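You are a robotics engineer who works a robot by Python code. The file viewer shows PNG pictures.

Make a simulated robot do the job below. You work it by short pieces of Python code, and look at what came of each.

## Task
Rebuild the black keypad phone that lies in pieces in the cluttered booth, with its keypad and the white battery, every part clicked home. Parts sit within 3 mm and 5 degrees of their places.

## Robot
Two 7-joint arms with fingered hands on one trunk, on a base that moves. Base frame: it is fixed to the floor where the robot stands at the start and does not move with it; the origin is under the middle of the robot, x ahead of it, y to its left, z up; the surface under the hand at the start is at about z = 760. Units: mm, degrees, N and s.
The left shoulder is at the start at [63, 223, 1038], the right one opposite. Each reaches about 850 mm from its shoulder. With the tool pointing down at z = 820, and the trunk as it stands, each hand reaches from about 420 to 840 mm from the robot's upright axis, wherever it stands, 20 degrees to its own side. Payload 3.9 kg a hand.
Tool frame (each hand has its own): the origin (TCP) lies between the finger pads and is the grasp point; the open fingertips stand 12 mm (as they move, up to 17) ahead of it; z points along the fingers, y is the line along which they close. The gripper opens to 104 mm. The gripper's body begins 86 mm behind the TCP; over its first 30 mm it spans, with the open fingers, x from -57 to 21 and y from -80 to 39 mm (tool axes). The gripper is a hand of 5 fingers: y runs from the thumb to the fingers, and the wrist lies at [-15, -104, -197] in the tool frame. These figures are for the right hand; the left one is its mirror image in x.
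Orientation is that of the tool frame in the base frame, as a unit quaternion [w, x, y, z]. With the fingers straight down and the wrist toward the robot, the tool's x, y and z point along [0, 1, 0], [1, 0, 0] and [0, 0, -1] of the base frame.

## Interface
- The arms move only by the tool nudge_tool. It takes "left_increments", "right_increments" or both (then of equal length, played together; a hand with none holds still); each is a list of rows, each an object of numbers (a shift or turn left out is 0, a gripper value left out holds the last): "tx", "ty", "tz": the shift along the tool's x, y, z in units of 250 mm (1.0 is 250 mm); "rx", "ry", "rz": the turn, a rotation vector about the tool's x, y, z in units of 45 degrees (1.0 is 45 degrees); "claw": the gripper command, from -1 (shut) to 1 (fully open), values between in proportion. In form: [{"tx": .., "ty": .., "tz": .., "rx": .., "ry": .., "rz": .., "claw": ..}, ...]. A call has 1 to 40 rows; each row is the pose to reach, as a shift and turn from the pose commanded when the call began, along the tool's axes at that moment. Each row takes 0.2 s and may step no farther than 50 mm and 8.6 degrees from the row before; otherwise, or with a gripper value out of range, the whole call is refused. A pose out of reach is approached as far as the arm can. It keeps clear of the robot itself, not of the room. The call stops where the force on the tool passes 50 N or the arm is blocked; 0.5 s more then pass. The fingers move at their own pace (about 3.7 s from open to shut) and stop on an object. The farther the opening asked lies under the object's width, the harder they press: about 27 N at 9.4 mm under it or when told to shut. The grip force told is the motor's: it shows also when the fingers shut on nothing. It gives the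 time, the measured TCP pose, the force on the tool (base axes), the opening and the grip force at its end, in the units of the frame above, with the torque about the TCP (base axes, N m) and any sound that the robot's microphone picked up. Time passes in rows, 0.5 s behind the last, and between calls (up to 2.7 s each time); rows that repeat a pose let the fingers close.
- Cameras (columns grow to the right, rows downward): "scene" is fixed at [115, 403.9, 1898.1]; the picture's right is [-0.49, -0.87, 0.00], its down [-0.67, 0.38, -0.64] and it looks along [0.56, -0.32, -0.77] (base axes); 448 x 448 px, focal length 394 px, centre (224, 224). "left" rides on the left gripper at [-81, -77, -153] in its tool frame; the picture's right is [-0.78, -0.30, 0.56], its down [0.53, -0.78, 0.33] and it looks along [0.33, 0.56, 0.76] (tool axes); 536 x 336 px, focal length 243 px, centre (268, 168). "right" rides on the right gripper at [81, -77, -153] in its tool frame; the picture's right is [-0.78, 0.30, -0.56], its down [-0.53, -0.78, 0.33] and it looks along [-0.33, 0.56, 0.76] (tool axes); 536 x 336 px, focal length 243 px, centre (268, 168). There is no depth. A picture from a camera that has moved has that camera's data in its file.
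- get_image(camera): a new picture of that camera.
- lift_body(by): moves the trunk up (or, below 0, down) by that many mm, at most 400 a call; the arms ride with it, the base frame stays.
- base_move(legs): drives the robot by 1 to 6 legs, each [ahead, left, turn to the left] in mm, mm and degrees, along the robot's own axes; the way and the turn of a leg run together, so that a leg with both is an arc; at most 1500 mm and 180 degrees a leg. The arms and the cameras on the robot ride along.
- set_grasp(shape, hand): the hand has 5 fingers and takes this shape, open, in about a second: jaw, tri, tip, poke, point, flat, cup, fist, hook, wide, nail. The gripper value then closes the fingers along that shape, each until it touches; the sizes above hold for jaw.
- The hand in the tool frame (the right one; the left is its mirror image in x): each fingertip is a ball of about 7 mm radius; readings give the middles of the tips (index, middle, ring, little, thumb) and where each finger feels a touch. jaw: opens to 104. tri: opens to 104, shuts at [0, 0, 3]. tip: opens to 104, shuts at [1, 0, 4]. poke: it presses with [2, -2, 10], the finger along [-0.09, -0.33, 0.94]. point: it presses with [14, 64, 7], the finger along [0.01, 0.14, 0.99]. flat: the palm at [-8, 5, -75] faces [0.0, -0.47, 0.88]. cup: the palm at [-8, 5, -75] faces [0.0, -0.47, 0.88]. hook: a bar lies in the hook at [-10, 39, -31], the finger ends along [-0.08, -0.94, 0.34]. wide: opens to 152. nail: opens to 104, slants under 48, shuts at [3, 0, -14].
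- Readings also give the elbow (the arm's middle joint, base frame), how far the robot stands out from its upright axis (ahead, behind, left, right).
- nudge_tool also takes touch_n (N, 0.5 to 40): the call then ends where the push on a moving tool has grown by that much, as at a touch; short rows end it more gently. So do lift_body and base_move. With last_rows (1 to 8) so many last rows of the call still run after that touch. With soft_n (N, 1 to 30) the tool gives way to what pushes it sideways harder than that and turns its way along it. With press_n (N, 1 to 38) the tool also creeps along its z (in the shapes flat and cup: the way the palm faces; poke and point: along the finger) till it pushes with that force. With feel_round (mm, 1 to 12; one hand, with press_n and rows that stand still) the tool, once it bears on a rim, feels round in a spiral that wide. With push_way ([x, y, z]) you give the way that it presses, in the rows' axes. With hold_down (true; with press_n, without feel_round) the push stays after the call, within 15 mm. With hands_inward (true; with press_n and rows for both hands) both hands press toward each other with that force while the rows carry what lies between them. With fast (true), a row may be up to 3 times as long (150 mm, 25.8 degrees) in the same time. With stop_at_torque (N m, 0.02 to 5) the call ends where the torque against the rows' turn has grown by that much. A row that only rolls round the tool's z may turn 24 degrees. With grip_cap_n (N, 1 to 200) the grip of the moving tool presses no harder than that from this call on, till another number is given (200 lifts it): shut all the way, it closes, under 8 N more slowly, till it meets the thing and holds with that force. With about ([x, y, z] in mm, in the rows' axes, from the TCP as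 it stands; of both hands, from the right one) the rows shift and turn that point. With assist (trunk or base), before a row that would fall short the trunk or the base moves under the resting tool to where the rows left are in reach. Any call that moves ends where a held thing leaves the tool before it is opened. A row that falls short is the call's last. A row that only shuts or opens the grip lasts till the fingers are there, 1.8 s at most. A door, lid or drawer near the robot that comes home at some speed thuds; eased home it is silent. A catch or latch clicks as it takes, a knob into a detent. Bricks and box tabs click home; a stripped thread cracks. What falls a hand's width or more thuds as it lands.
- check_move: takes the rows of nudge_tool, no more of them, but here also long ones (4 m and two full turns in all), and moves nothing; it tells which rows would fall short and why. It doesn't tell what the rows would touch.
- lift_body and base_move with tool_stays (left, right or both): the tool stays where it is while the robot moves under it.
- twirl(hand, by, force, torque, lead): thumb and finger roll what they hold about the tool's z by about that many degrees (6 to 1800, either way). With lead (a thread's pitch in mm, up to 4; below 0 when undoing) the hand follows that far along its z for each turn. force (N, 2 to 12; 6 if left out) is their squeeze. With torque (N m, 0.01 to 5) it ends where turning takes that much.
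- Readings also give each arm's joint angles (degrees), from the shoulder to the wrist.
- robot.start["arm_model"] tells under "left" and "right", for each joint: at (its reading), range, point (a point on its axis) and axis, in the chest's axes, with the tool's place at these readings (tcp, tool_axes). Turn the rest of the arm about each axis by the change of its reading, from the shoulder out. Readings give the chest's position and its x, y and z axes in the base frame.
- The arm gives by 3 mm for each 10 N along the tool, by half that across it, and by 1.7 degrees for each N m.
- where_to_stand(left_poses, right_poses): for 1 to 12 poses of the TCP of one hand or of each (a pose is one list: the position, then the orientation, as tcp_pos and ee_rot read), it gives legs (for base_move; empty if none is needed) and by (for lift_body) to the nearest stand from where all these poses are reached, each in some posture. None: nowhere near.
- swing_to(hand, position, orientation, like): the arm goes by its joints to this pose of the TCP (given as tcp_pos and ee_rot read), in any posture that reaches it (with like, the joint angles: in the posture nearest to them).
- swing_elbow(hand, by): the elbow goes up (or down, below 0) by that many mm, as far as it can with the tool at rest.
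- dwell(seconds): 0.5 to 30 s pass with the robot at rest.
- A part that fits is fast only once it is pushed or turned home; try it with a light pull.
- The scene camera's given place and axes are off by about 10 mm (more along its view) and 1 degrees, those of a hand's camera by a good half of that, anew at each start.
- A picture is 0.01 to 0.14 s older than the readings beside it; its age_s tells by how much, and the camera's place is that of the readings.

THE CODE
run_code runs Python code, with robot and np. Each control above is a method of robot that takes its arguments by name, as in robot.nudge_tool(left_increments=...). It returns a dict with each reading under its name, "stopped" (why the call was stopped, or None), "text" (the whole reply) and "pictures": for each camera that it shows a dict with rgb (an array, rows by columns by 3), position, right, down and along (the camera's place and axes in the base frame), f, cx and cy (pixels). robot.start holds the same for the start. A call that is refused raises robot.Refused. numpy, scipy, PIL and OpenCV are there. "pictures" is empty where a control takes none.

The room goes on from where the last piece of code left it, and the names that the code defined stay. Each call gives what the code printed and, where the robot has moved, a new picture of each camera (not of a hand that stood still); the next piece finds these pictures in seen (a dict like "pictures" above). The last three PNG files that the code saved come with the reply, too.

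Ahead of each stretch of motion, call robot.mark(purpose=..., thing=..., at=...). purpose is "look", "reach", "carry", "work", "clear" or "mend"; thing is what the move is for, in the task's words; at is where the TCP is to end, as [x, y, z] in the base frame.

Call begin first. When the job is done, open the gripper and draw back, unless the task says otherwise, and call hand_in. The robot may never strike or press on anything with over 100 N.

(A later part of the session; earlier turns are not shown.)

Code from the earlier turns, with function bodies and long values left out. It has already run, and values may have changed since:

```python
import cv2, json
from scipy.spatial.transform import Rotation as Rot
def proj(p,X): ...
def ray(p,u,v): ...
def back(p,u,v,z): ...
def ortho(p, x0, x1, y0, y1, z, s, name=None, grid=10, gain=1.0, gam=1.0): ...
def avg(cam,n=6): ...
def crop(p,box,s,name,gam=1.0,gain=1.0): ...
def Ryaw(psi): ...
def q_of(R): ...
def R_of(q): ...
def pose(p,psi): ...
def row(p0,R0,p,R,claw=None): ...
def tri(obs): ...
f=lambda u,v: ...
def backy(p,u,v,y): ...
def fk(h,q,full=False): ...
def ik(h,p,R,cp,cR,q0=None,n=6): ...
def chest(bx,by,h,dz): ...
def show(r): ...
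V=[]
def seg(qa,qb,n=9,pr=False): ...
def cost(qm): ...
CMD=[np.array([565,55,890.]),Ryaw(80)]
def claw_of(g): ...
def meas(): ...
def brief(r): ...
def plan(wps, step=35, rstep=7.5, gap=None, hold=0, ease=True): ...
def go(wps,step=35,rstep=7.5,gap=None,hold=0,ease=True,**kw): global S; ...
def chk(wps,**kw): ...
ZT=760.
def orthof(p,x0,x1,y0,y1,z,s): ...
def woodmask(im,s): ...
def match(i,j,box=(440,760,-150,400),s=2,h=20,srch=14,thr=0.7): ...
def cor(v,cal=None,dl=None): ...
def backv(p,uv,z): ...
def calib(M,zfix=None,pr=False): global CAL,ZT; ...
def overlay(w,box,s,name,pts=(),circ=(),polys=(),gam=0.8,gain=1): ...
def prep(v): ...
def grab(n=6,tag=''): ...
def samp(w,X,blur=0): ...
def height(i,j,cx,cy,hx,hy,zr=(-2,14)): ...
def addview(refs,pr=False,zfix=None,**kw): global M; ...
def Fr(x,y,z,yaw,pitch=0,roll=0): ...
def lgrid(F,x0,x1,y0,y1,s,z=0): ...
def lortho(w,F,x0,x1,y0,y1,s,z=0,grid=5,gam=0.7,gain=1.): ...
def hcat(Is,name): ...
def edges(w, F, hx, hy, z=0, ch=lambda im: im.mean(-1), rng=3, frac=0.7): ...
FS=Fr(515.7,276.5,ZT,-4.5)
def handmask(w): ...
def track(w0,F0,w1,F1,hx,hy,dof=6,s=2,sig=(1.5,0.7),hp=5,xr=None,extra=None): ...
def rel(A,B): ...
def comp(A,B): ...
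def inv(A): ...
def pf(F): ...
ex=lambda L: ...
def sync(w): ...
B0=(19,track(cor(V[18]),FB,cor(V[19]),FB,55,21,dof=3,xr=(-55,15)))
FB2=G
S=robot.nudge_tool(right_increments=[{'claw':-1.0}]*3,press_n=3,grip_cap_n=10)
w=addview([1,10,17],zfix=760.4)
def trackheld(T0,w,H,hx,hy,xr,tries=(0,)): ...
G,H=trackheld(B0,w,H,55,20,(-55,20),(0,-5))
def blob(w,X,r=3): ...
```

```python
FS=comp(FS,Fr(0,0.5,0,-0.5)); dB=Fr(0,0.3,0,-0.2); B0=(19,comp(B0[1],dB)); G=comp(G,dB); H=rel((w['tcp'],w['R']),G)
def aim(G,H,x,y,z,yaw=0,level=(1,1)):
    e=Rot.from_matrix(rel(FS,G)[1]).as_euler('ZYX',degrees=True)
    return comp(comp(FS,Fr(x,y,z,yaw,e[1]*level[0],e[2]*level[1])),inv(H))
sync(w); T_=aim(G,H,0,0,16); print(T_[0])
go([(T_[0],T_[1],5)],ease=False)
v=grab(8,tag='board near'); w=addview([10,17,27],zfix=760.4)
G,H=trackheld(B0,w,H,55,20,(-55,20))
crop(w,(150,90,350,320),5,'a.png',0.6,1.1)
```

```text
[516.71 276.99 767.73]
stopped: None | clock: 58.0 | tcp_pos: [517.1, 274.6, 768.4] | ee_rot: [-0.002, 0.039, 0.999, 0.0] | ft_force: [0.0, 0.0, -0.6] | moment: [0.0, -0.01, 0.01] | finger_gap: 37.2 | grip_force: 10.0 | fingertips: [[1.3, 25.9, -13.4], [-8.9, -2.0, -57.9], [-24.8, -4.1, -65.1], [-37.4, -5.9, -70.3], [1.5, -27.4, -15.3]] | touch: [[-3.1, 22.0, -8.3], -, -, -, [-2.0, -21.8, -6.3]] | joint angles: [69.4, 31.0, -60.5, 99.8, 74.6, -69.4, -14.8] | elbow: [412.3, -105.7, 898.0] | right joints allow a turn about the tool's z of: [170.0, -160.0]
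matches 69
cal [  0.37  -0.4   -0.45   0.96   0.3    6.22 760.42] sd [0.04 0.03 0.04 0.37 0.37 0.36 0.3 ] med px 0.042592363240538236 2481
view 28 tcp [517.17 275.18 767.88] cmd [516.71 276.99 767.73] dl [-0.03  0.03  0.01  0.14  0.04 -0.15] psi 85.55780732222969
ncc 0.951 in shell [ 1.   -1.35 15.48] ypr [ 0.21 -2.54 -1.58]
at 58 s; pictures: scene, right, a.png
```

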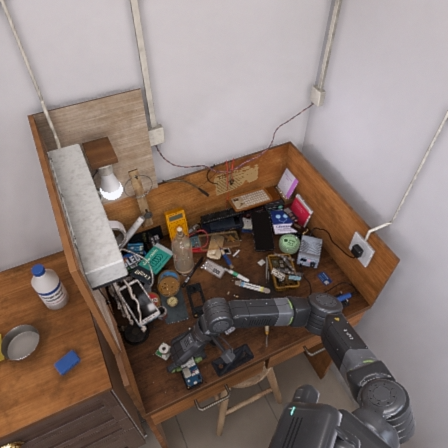

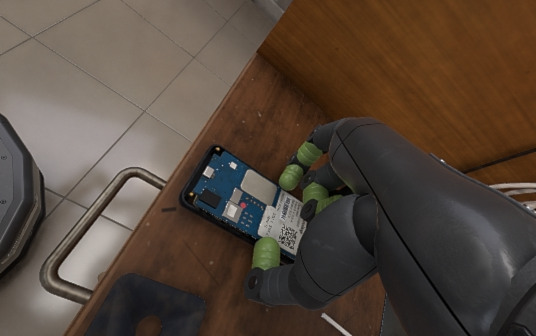

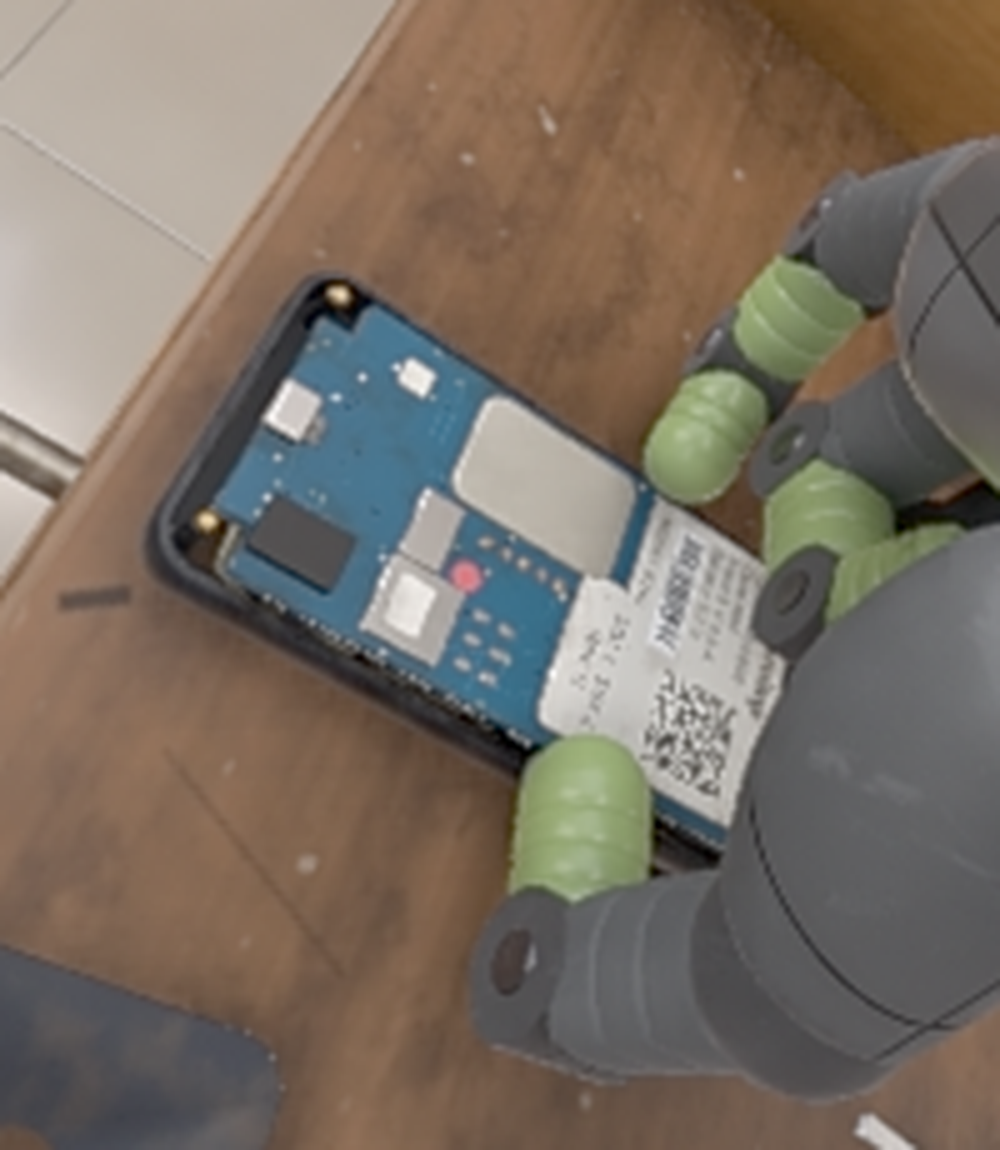

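```python
sync(w); T_=aim(G,H,0.2,0,15.0); print(T_[0])
go([(T_[0],T_[1],5)],ease=False)
v=grab(8,tag='board near2'); w=addview([10,17,27],zfix=760.4)
G,H=trackheld(B0,w,H,55,20,(-55,20))
crop(w,(170,130,320,290),7,'a.png',0.6,1.1)
```

```text
[516.49 276.6  767.39]
stopped: None | clock: 58.6 | tcp_pos: [516.0, 277.3, 767.6] | ee_rot: [-0.003, 0.039, 0.999, -0.001] | ft_force: [0.2, 0.0, -1.1] | moment: [0.01, -0.02, 0.02] | finger_gap: 37.2 | grip_force: 9.7 | fingertips: [[1.3, 25.9, -13.4], [-8.9, -2.0, -57.9], [-24.8, -4.1, -65.1], [-37.4, -5.9, -70.3], [1.5, -27.4, -15.3]] | touch: [[-3.5, 22.4, -7.4], -, -, -, [-1.8, -21.4, -7.1]] | joint angles: [69.4, 30.7, -60.6, 99.9, 74.3, -69.4, -14.5] | elbow: [409.1, -103.1, 895.1] | right joints allow a turn about the tool's z of: [170.0, -160.0]
matches 67
cal [  0.37  -0.4   -0.45   0.95   0.29   6.21 760.42] sd [0.04 0.03 0.04 0.37 0.37 0.36 0.3 ] med px 0.04243435229818322 2548
view 29 tcp [516.1  277.04 767.77] cmd [516.49 276.6  767.39] dl [-0.01 -0.03 -0.01 -0.08 -0.2   0.12] psi 85.52352965832418
ncc 0.961 in shell [-0.63 -0.03 16.06] ypr [ 0.14 -3.9  -1.67]
at 59 s; pictures: scene, a.png
```

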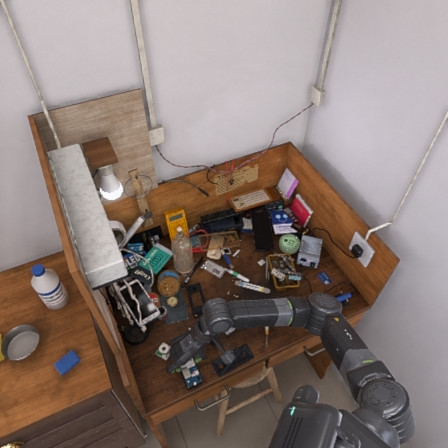

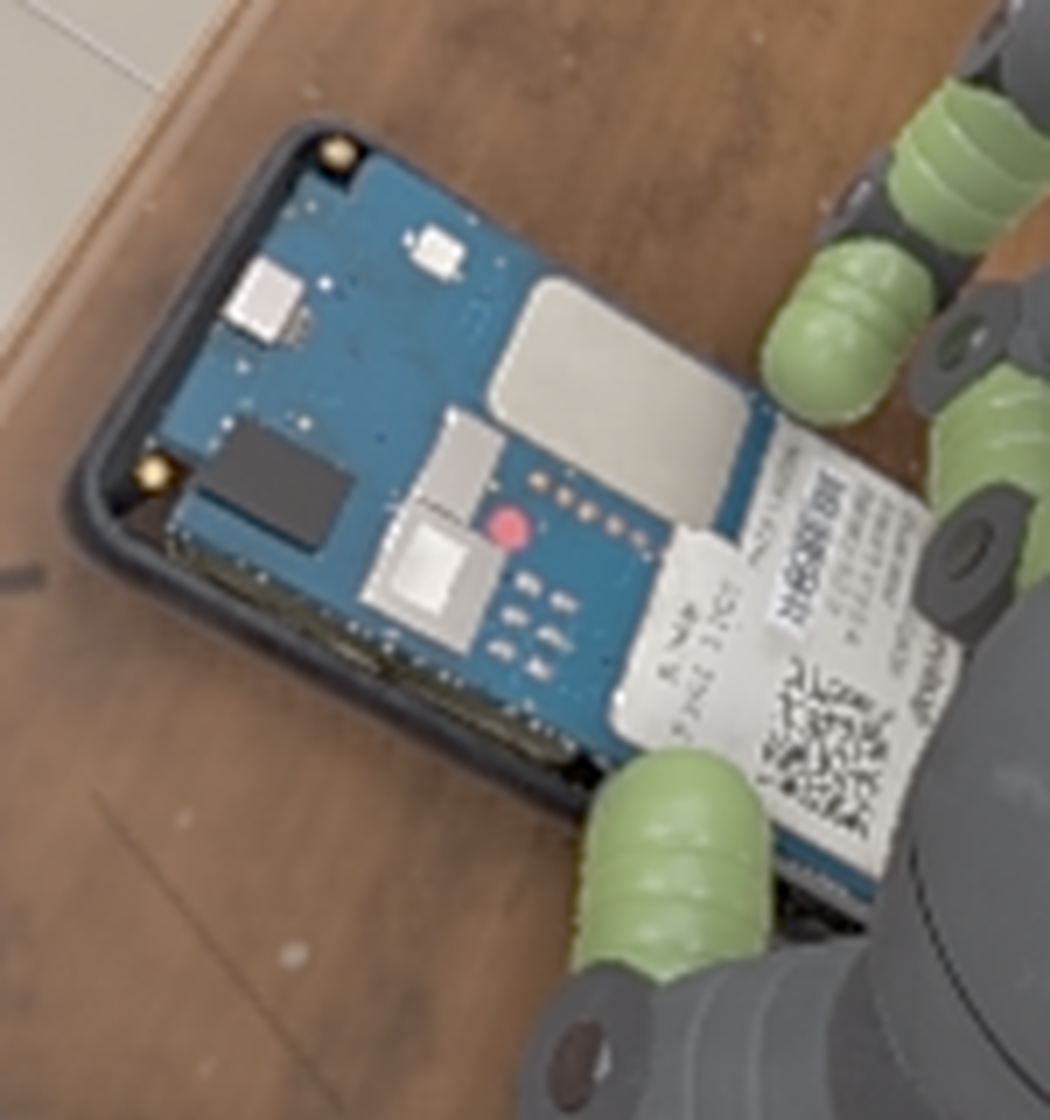

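```python
sync(w)
go([(w['tcp']+[0.4,0,-7],CMD[1],1.5)],ease=False,touch_n=1.5)
v=grab(8,tag='board at rim'); w=addview([10,17,27],zfix=760.4)
G,H=trackheld(B0,w,H,55,20,(-55,20))
crop(w,(170,130,320,290),7,'a.png',0.6,1.1)
```

```text
stopped: stopped in row 5 (right hand): the force on the tool changed by as much as was asked; the commanded pose now lies on the row's line, as far along as the tool got | clock: 60.2 | tcp_pos: [515.8, 278.6, 762.3] | ee_rot: [-0.002, 0.039, 0.999, 0.0] | ft_force: [0.6, -0.4, 0.7] | moment: [0.02, 0.01, -0.02] | finger_gap: 37.5 | grip_force: 9.6 | fingertips: [[0.9, 26.2, -14.0], [-8.9, -2.0, -57.9], [-24.8, -4.1, -65.1], [-37.4, -5.9, -70.3], [0.6, -28.0, -14.8]] | touch: [[-2.6, 21.4, -7.7], -, -, -, [-1.8, -22.4, -6.9]] | joint angles: [68.9, 30.6, -60.8, 99.6, 73.8, -68.9, -14.7] | elbow: [408.0, -102.1, 893.1] | right joints allow a turn about the tool's z of: [170.0, -160.0] | stopped in row 5 (right hand): the force on the tool changed by as much as was asked; the commanded pose now lies on the row's line, as far along as the tool got
matches 68
cal [  0.36  -0.4   -0.44   0.93   0.27   6.2  760.42] sd [0.04 0.03 0.04 0.36 0.37 0.36 0.3 ] med px 0.04176248473154196 2616
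view 30 tcp [515.49 278.31 762.36] cmd [516.5  277.04 762.3 ] dl [-0.05 -0.01  0.01 -0.43 -0.2   0.16] psi 85.5397066671014
ncc 0.948 in shell [-1.14  1.17 10.22] ypr [ 0.13 -4.3  -0.91]
at 60 s; pictures: scene, right, a.png
```

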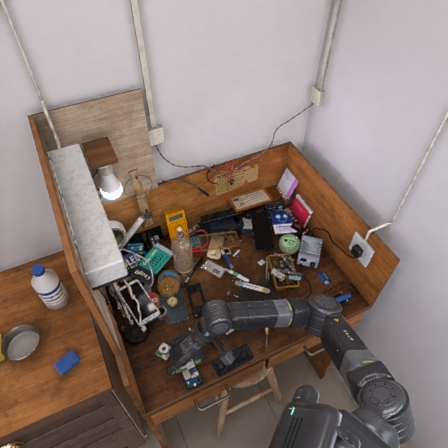

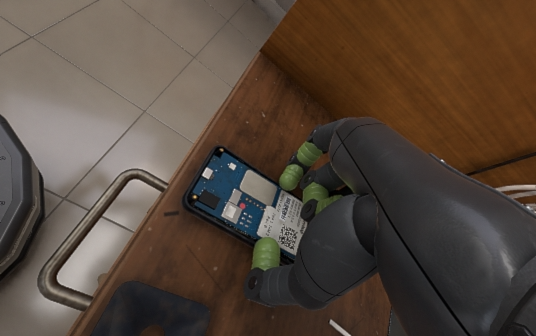

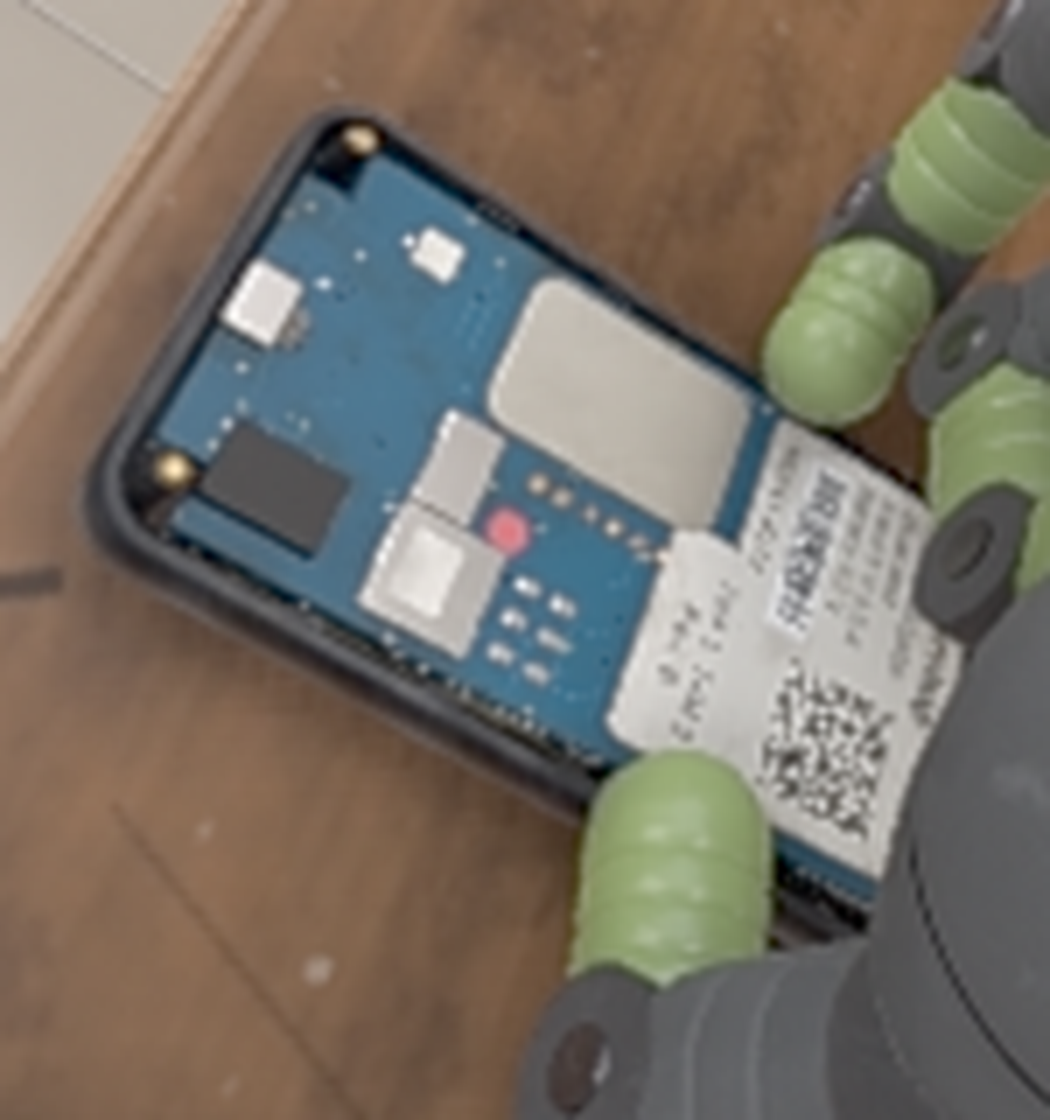

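```python
def posts(w):
    return [rel(FS,(back(w,*blob(w,FS[0]+FS[1]@[-55.9,s_*18.9,11.7]),ZT+11.7),np.eye(3)))[0][:2].round(2).tolist() for s_ in (1,-1)]
print([posts(cor(V[k])) for k in (27,28,29,30)])
sync(w)
robot.mark(purpose='clear',thing='main board',at=[516,277.7,763])
go([(w['tcp']+[0.6,-0.5,0.6],CMD[1])],gap=46)
v=grab(8,tag='board released'); w=addview([10,17,27],zfix=760.4)
G=track(cor(V[19]),B0[1],w,comp(FS,Fr(-0.5,0.5,7,0)),55,20,xr=(-55,20),sig=(2.5,1.5,.7)); print('in shell',pf(rel(FS,G)),posts(w))
crop(w,(170,130,320,290),7,'a.png',0.6,1.1)
```

```text
[[[-55.92, 19.02], [-55.66, -18.89]], [[-55.87, 19.03], [-55.63, -18.92]], [[-55.83, 19.0], [-55.62, -18.98]], [[-56.02, 19.44], [-55.85, -18.62]]]
stopped: None | clock: 61.5 | tcp_pos: [516.5, 277.1, 763.0] | ee_rot: [-0.002, 0.039, 0.999, 0.0] | ft_force: [-0.7, 0.0, 0.1] | moment: [0.02, 0.01, 0.01] | finger_gap: 45.5 | grip_force: 0.0 | fingertips: [[0.8, 30.5, -14.2], [-8.9, -3.6, -48.1], [-25.0, -6.9, -57.2], [-36.1, -9.1, -62.5], [0.9, -30.9, -15.9]] | joint angles: [69.0, 30.8, -60.7, 99.8, 74.0, -69.0, -14.8] | elbow: [410.9, -104.3, 893.2] | right joints allow a turn about the tool's z of: [170.0, -160.0]
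matches 67
cal [  0.36  -0.4   -0.44   0.93   0.25   6.17 760.42] sd [0.04 0.03 0.04 0.36 0.37 0.36 0.3 ] med px 0.04136811921244211 2683
view 31 tcp [515.98 276.8  763.41] cmd [516.09 277.81 762.96] dl [-0.08 -0.01  0.01 -0.18 -0.26  0.4 ] psi 85.54708257144921
ncc 0.947 in shell [-0.69  0.85  6.71] ypr [ 0.26 -1.    0.32] [[-56.72, 19.39], [-56.61, -18.57]]
at 62 s; pictures: scene, right, a.png
```

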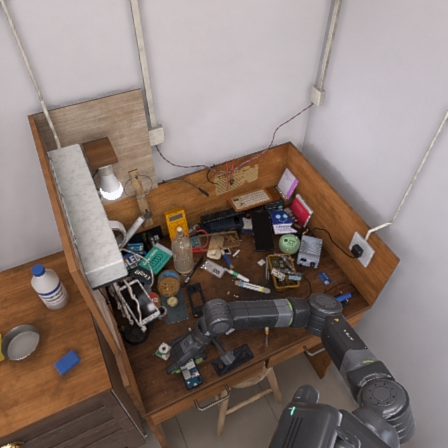

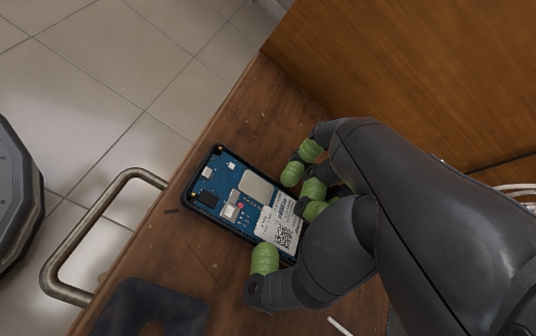

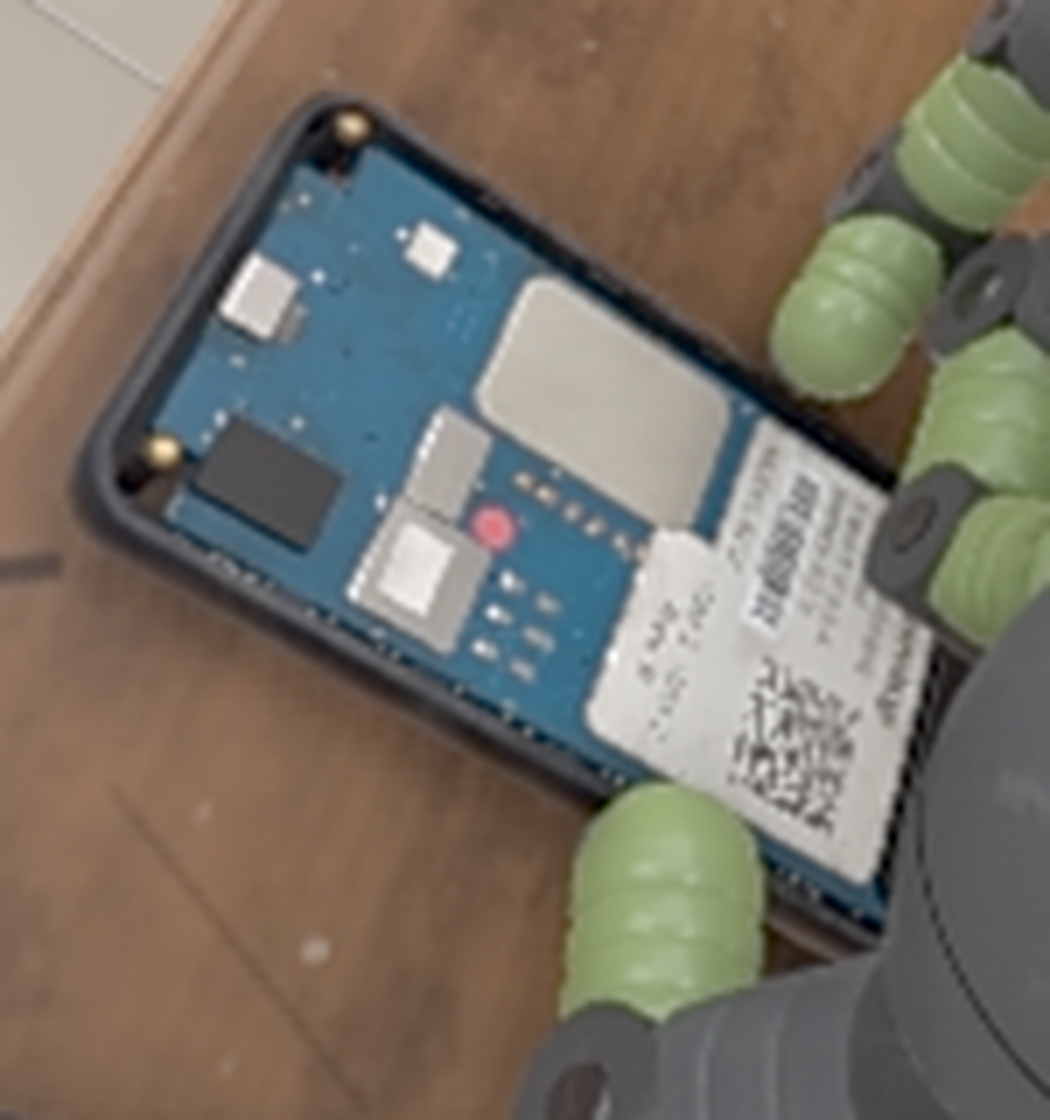

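```python
FS=comp(FS,Fr(-0.85,0.4,0,0)); print('before',pf(rel(FS,G)))
sync(w)
robot.mark(purpose='work',thing='main board',at=[518,276,778])
go([([518,275.5,792],85)],step=15,ease=False)
S=robot.set_grasp(shape='poke',hand='right'); brief(S)
go([([518,275.5,780],85,6)],hold=6,press_n=15,push_way=[0,0,1],ease=False)
v=grab(8,tag='board pressed'); w=addview([10,17,27],zfix=760.4)
G=track(cor(V[19]),B0[1],w,comp(FS,Fr(0,0.3,6.5,0)),55,20,xr=(-55,-8),sig=(2.5,1.5,.7)); print('in shell',pf(rel(FS,G)),posts(w))
crop(w,(170,130,320,290),7,'a.png',0.6,1.1)
```

```text
before [0.16 0.45 6.71] ypr [ 0.26 -1.    0.32]
stopped: None | clock: 62.6 | tcp_pos: [516.4, 275.1, 792.9] | ee_rot: [-0.002, 0.044, 0.999, 0.002] | ft_force: [0.0, 0.2, -0.7] | moment: [-0.02, -0.03, -0.01] | finger_gap: 45.5 | grip_force: 0.0 | fingertips: [[0.8, 30.5, -14.2], [-8.9, -3.6, -48.1], [-25.6, -6.9, -56.3], [-36.3, -7.8, -61.9], [0.9, -30.9, -15.9]] | joint angles: [71.4, 31.1, -59.1, 101.1, 75.7, -71.5, -12.9] | elbow: [415.6, -100.4, 902.6] | right joints allow a turn about the tool's z of: [170.0, -160.0]
stopped: None | clock: 64.2 | tcp_pos: [516.4, 274.9, 792.9] | ee_rot: [-0.002, 0.044, 0.999, 0.002] | ft_force: [0.2, -1.2, 0.1] | moment: [0.0, 0.05, 0.0] | finger_gap: 0.0 | grip_force: 0.1 | fingertips: [[2.1, 5.9, 5.1], [-8.5, -3.2, -42.3], [-24.8, -7.0, -50.8], [-39.0, -9.2, -56.8], [10.8, 1.5, -37.9]] | joint angles: [71.4, 31.1, -59.1, 101.1, 75.7, -71.5, -12.9] | elbow: [414.3, -101.6, 907.2]
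stopped: None | clock: 66.3 | tcp_pos: [518.0, 276.1, 777.8] | ee_rot: [0.004, 0.045, 0.999, 0.007] | ft_force: [0.6, 0.3, 15.9] | mean force: [1.82, 1.68, 16.2] | moment: [0.07, 0.08, -0.05] | finger_gap: 0.0 | grip_force: 0.0 | fingertips: [[2.6, -0.7, 3.0], [-9.3, -3.7, -47.4], [-24.6, -6.5, -55.5], [-38.3, -8.7, -62.6], [6.4, -2.7, -40.6]] | touch: [[5.2, 2.0, 10.6], -, -, -, -] | joint angles: [69.5, 31.1, -59.5, 100.6, 74.0, -69.4, -14.0] | elbow: [409.1, -104.8, 897.7] | right joints allow a turn about the tool's z of: [170.0, -160.0] | heard: snap
matches 79
cal [  0.36  -0.4   -0.44   0.93   0.24   6.18 760.42] sd [0.04 0.03 0.04 0.36 0.37 0.36 0.3 ] med px 0.04059623992965501 2762
view 32 tcp [518.5  277.07 777.75] cmd [518.  275.5 777.8] dl [ 0.09 -0.    0.01 -0.19  0.28  0.25] psi 84.8923346073508
ncc 0.949 in shell [0.4  1.08 4.1 ] ypr [0.94 0.51 1.35] [[-55.84, 18.75], [-55.82, -19.21]]
at 66 s; pictures: scene, right, a.png
```

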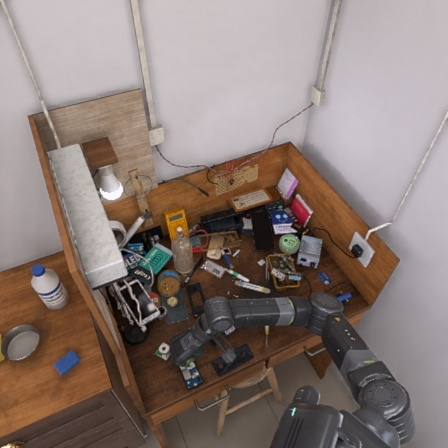

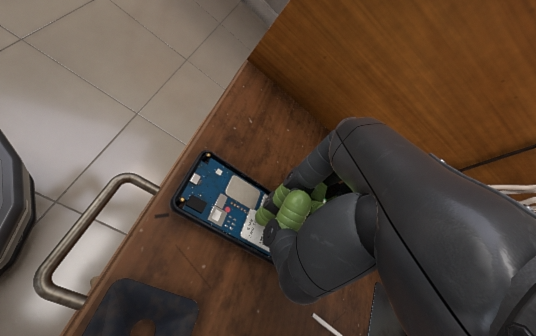

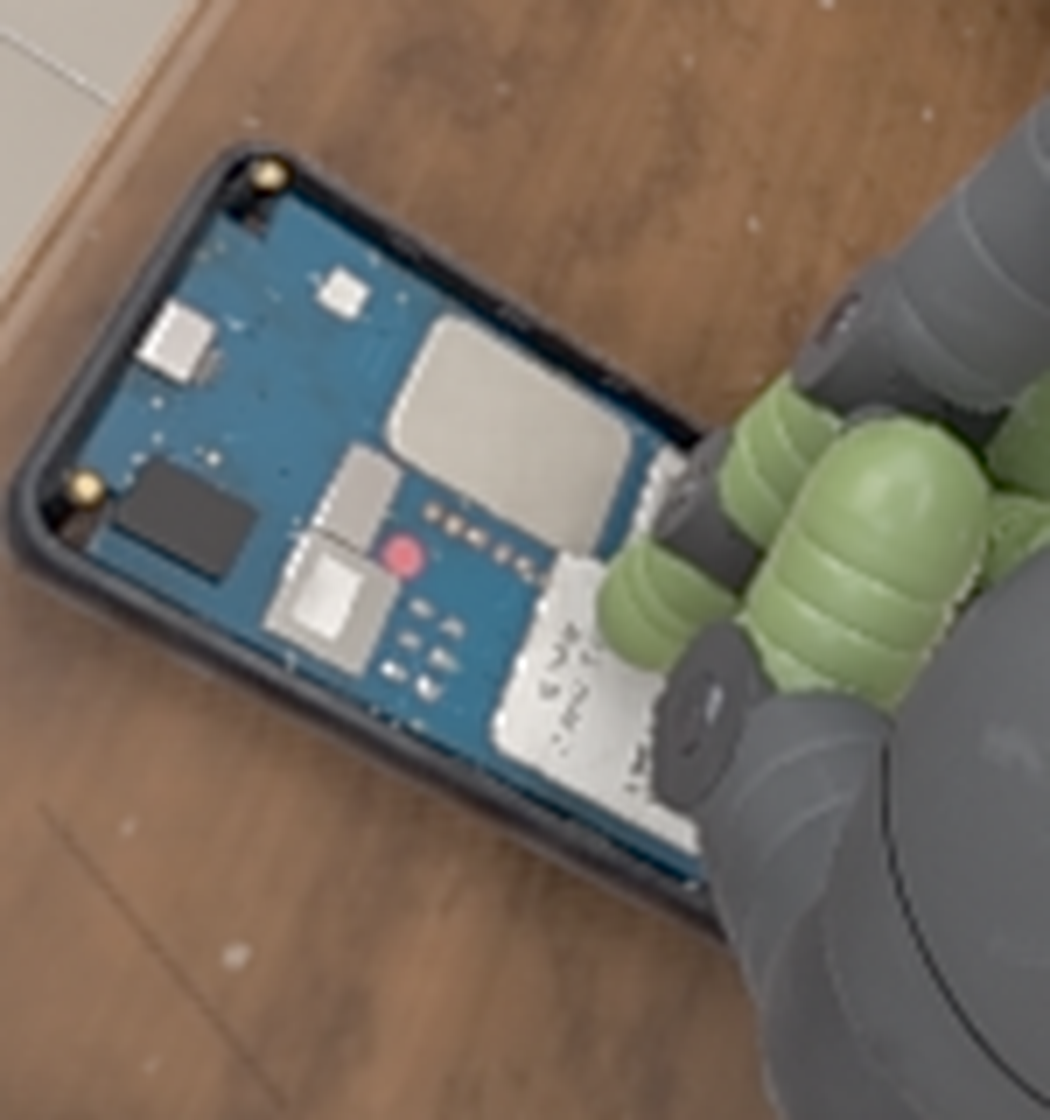

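```python
sync(w)
robot.mark(purpose='reach',thing='rear frame',at=[696,153,765])
go([([518.3,276.5,795],85,18),([525,258,820],84,35)])
S=robot.set_grasp(shape='nail',hand='right'); brief(S)
v=grab(8,tag='shell with board'); w=addview([1,17,27],zfix=760.4)
G=track(cor(V[19]),B0[1],w,comp(FS,Fr(0,0.3,6,0)),55,20,xr=(-55,52),sig=(2.5,1.5,.7)); print('in shell',pf(rel(FS,G)),posts(w))
hcat([lortho(w,FS,-66,66,-31,31,7,z=z,gam=0.55,gain=1.2) for z in (5.5,8.3)],'a.png')
FM=Fr(695.7,153.2,ZT+5.3,-13.8)
hcat([lortho(cor(V[k]),FM,-66,66,-31,31,7,gam=0.5,gain=1.8) for k in (18,19,22)],'b.png')
crop(V[22],(115,30,295,190),7,'c.png',0.5,1.8)
```

```text
stopped: None | clock: 67.4 | tcp_pos: [526.5, 255.8, 809.8] | ee_rot: [-0.005, 0.053, 0.999, -0.009] | ft_force: [-0.3, 0.0, -0.3] | moment: [0.04, 0.03, 0.0] | finger_gap: 0.0 | grip_force: 0.0 | fingertips: [[1.5, 1.3, 3.7], [-9.3, -3.7, -47.4], [-24.6, -6.5, -55.5], [-38.3, -8.7, -62.6], [6.4, -2.7, -40.6]] | joint angles: [73.1, 32.8, -57.3, 100.9, 78.0, -74.6, -12.9] | elbow: [418.1, -111.5, 911.7] | right joints allow a turn about the tool's z of: [200.0, -160.0] | heard: pop
stopped: None | clock: 68.3 | tcp_pos: [526.6, 256.0, 810.2] | ee_rot: [-0.005, 0.053, 0.999, -0.009] | ft_force: [-0.6, -0.5, -0.5] | moment: [-0.01, -0.06, -0.04] | finger_gap: 93.4 | grip_force: 0.1 | fingertips: [[0.1, 57.4, 1.4], [-9.3, -3.7, -47.4], [-24.6, -6.5, -55.5], [-37.6, -9.2, -61.4], [0.0, -56.0, 3.1]] | joint angles: [73.2, 32.7, -57.3, 100.9, 78.0, -74.6, -12.9] | elbow: [418.0, -113.8, 917.4]
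matches 113
cal [  0.36  -0.4   -0.44   0.96   0.21   6.18 760.42] sd [0.04 0.03 0.04 0.36 0.37 0.35 0.3 ] med px 0.04024331263214453 2875
view 33 tcp [526.8  256.55 810.67] cmd [525. 258. 820.] dl [ 0.04  0.04  0.02 -0.17  0.36  0.75] psi 83.91922128660605
ncc 0.968 in shell [0.34 0.12 5.71] ypr [-0.04  0.76 -0.7 ] [[-55.81, 18.87], [-55.9, -19.12]]
at 69 s; pictures: scene, right, a.png, b.png, c.png
```

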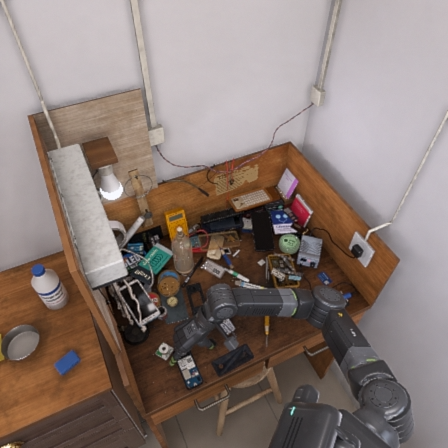

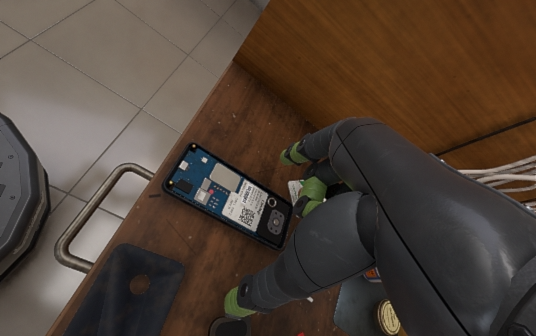

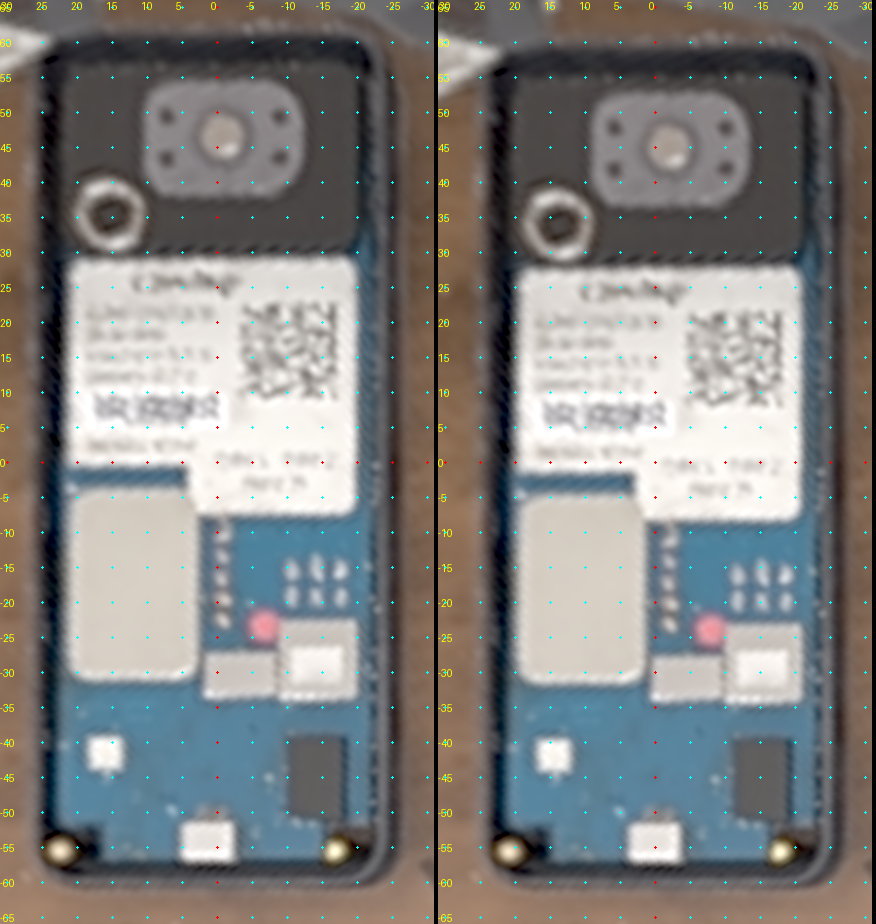

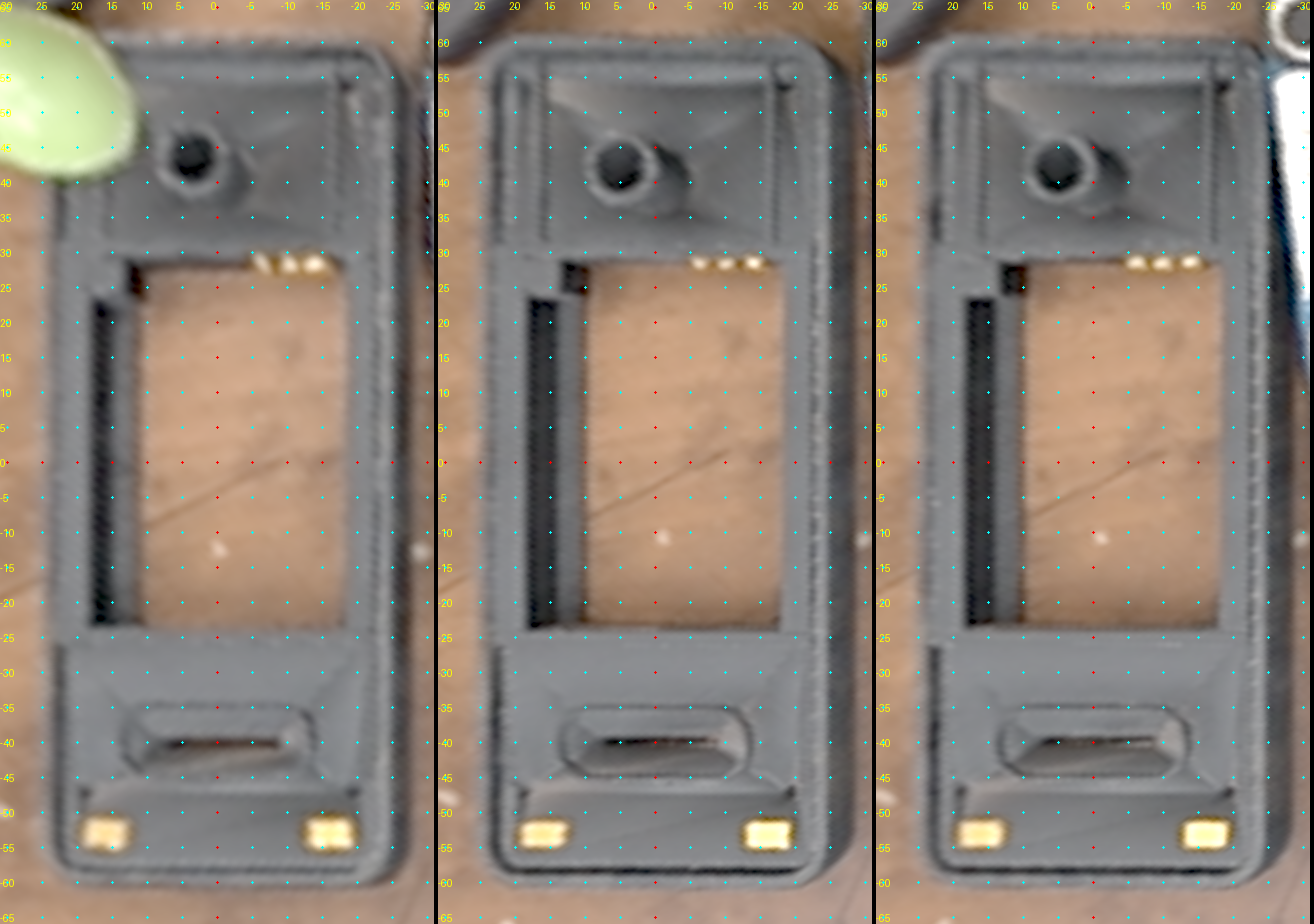

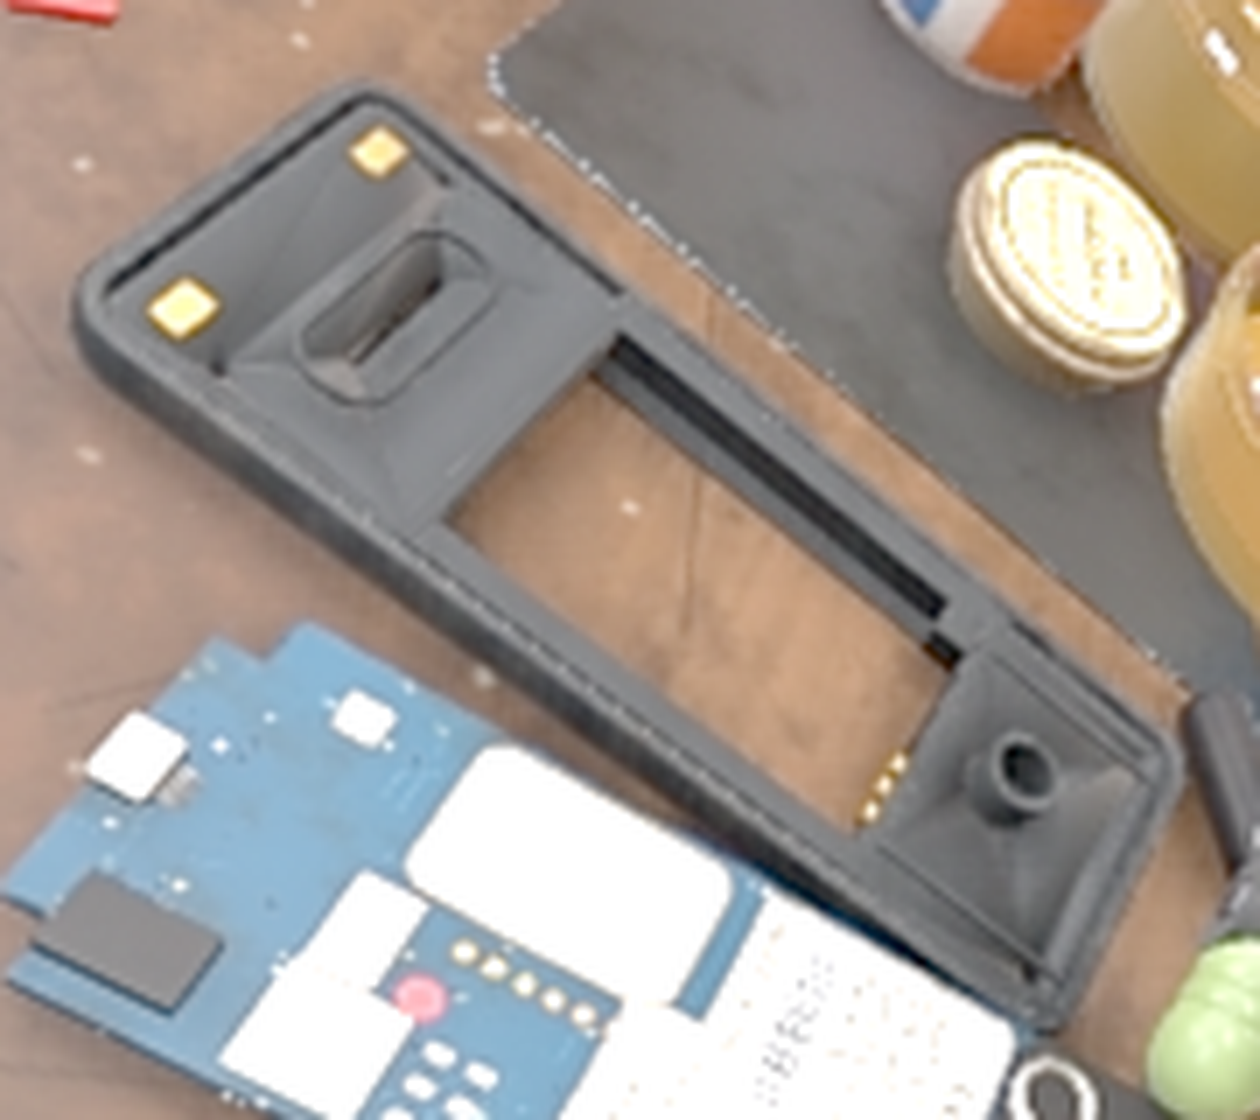

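```python
for k in (31,32,33):
    wk=cor(V[k]); print('view',k,'cam',rel(FS,(wk['position'],np.eye(3)))[0],posts(wk))
    for xc,h in ((-45,10),(-22,11),(14,12),(42,12)):
        if (k==32 and xc>0) or (k==31 and xc>20): continue
        Gk=track(cor(V[19]),comp(B0[1],Fr(xc,0,0,0)),wk,comp(FS,Fr(xc,0,6,0)),h,19,dof=2); print(xc,rel(FS,Gk)[0]-[xc,0,6])
print(S['text'])
```

```text
view 31 cam [-75.78 -74.14 151.85] [[-55.85, 18.98], [-55.75, -18.96]]
ncc 0.916 -45 [ 0.22  0.3  -0.  ]
ncc 0.946 -22 [ 0.17  0.45 -0.  ]
ncc 0.931 14 [ 0.95  0.86 -0.  ]
view 32 cam [-75.91 -75.46 163.89] [[-55.84, 18.76], [-55.81, -19.2]]
ncc 0.938 -45 [ 0.1  -0.27 -0.  ]
ncc 0.954 -22 [-0.12 -0.09 -0.  ]
view 33 cam [-64.5  -88.85 200.62] [[-55.81, 18.87], [-55.9, -19.12]]
ncc 0.927 -45 [ 0.43  0.38 -0.  ]
ncc 0.972 -22 [ 0.31  0.11 -0.  ]
ncc 0.942 14 [ 0.15 -0.04 -0.  ]
ncc 0.956 42 [-0.18 -0.41 -0.  ]
clock: 68.3
left_tcp_pos: [371.2, 666.3, 1056.3]
left_ee_rot: [0.0, 0.624, 0.781, -0.001]
left_ft_force: [-0.1, -0.2, 0.1]
left_moment: [0.02, -0.01, -0.01]
left_finger_gap: 103.7
left_grip_force: 0.1
left_shape: jaw
left_fingertips: [[-6.3, 57.9, 2.6], [10.9, 59.0, 4.0], [27.9, 60.0, 0.4], [42.9, 57.5, -18.9], [-0.3, -59.7, 1.2]]
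left_joint angles: [81.3, 63.3, -16.7, 110.6, 74.7, -115.4, 28.8]
left_elbow: [117.8, 743.7, 1007.5]
right_tcp_pos: [526.6, 256.0, 810.2]
right_ee_rot: [-0.005, 0.053, 0.999, -0.009]
right_ft_force: [-0.6, -0.5, -0.5]
right_moment: [-0.01, -0.06, -0.04]
right_finger_gap: 93.4
right_grip_force: 0.1
right_shape: nail
right_fingertips: [[0.1, 57.4, 1.4], [-9.3, -3.7, -47.4], [-24.6, -6.5, -55.5], [-37.6, -9.2, -61.4], [0.0, -56.0, 3.1]]
right_joint angles: [73.2, 32.7, -57.3, 100.9, 78.0, -74.6, -12.9]
right_elbow: [418.0, -113.8, 917.4]
trunk travel left (down, up): [-163.0, 228.0]
robot x, y, heading: [20.8, 197.1, 12.5]
stands out: [575.0, 428.0, 592.0, 462.0]
chest position: [45.1, 201.5, 1044.9]
chest axes: [[0.959, 0.2136, -0.1864], [-0.2176, 0.976, -0.0011], [0.1817, 0.0416, 0.9825]]
at 69 s; pictures: none, as the robot has not moved
```

```python
def hloc(i,j,F,x,y,hx,hy,zr=(-4,5),sg=1.2):
    wi,wj=cor(V[i]),cor(V[j]); P0,L=lgrid(F,x-hx,x+hx,y-hy,y+hy,2)
    fl=lambda im:(lambda a:a-a.mean((0,1)))(cv2.GaussianBlur(np.log(np.clip(im,0,None)+25),(0,0),sg))
    a=fl(samp(wi,P0)); zs=np.arange(*zr,0.05); best=[]
    for z in zs:
        Pz=wi['position']+(P0-wi['position'])*(F[0][2]+z-wi['position'][2])/(F[0][2]-wi['position'][2])
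        b=fl(samp(wj,Pz)); best.append((a*b).sum()/np.sqrt((a*a).sum()*(b*b).sum()))
    return f"{zs[np.argmax(best)]+F[0][2]-ZT:.2f}({max(best):.2f})"
feats={'usb':(-54,1.5,5,6),'chipW':(-42,16,4,4),'black':(-45,-13.5,8,6),'pink':(-24,-6.5,3,3),'shield bot':(-31,12,3,9),'shield top':(-3,12,4,9),'barcode':(7,9,4,10),'qr':(15,-10,8,8),'label top':(29,0,4,18),'ring':(35,16,6,6),'speaker':(46,-1,9,13)}
for n,f_ in feats.items():
    print(n,[hloc(19,j,B0[1],*f_,sg=2.5 if j<4 else 1.2) for j in (0,1,18)], hloc(23,24,FB2,*f_) if f_[0]<20 else '')
F6=comp(FS,Fr(0,0,6,0))
hcat([lortho(cor(V[k]),FS,-63,30,-28,28,8,z=6,gam=0.5,gain=1.3) for k in (31,32,33)],'a.png')
crop(V[33],(155,135,305,260),9,'b.png',0.45,1.5)
crop(V[17],(165,140,305,265),9,'c.png',0.45,2.0)
```

```text
usb ['3.70(0.92)', '4.15(0.91)', '3.30(0.97)'] 3.81(0.97)
chipW ['3.20(0.92)', '2.90(0.91)', '3.10(0.99)'] 3.11(0.99)
black ['0.75(0.59)', '2.20(0.80)', '2.35(0.95)'] 2.96(0.95)
pink ['2.40(0.76)', '1.80(0.52)', '2.10(0.96)'] 2.06(0.95)
shield bot ['2.10(0.96)', '3.05(0.97)', '2.50(1.00)'] 2.66(1.00)
shield top ['2.30(0.70)', '2.65(0.70)', '2.50(0.98)'] 2.71(0.97)
barcode ['3.00(0.91)', '3.00(0.82)', '3.25(0.95)'] 3.71(0.94)
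qr ['2.00(0.90)', '2.50(0.84)', '3.15(0.82)'] 3.51(0.84)
label top ['7.00(0.98)', '5.10(0.96)', '2.90(0.77)'] 
ring ['5.90(0.37)', '3.55(0.40)', '4.70(0.89)'] 
speaker ['4.40(0.92)', '4.75(0.84)', '4.60(0.82)']
at 69 s; pictures: a.png, b.png, c.png
```

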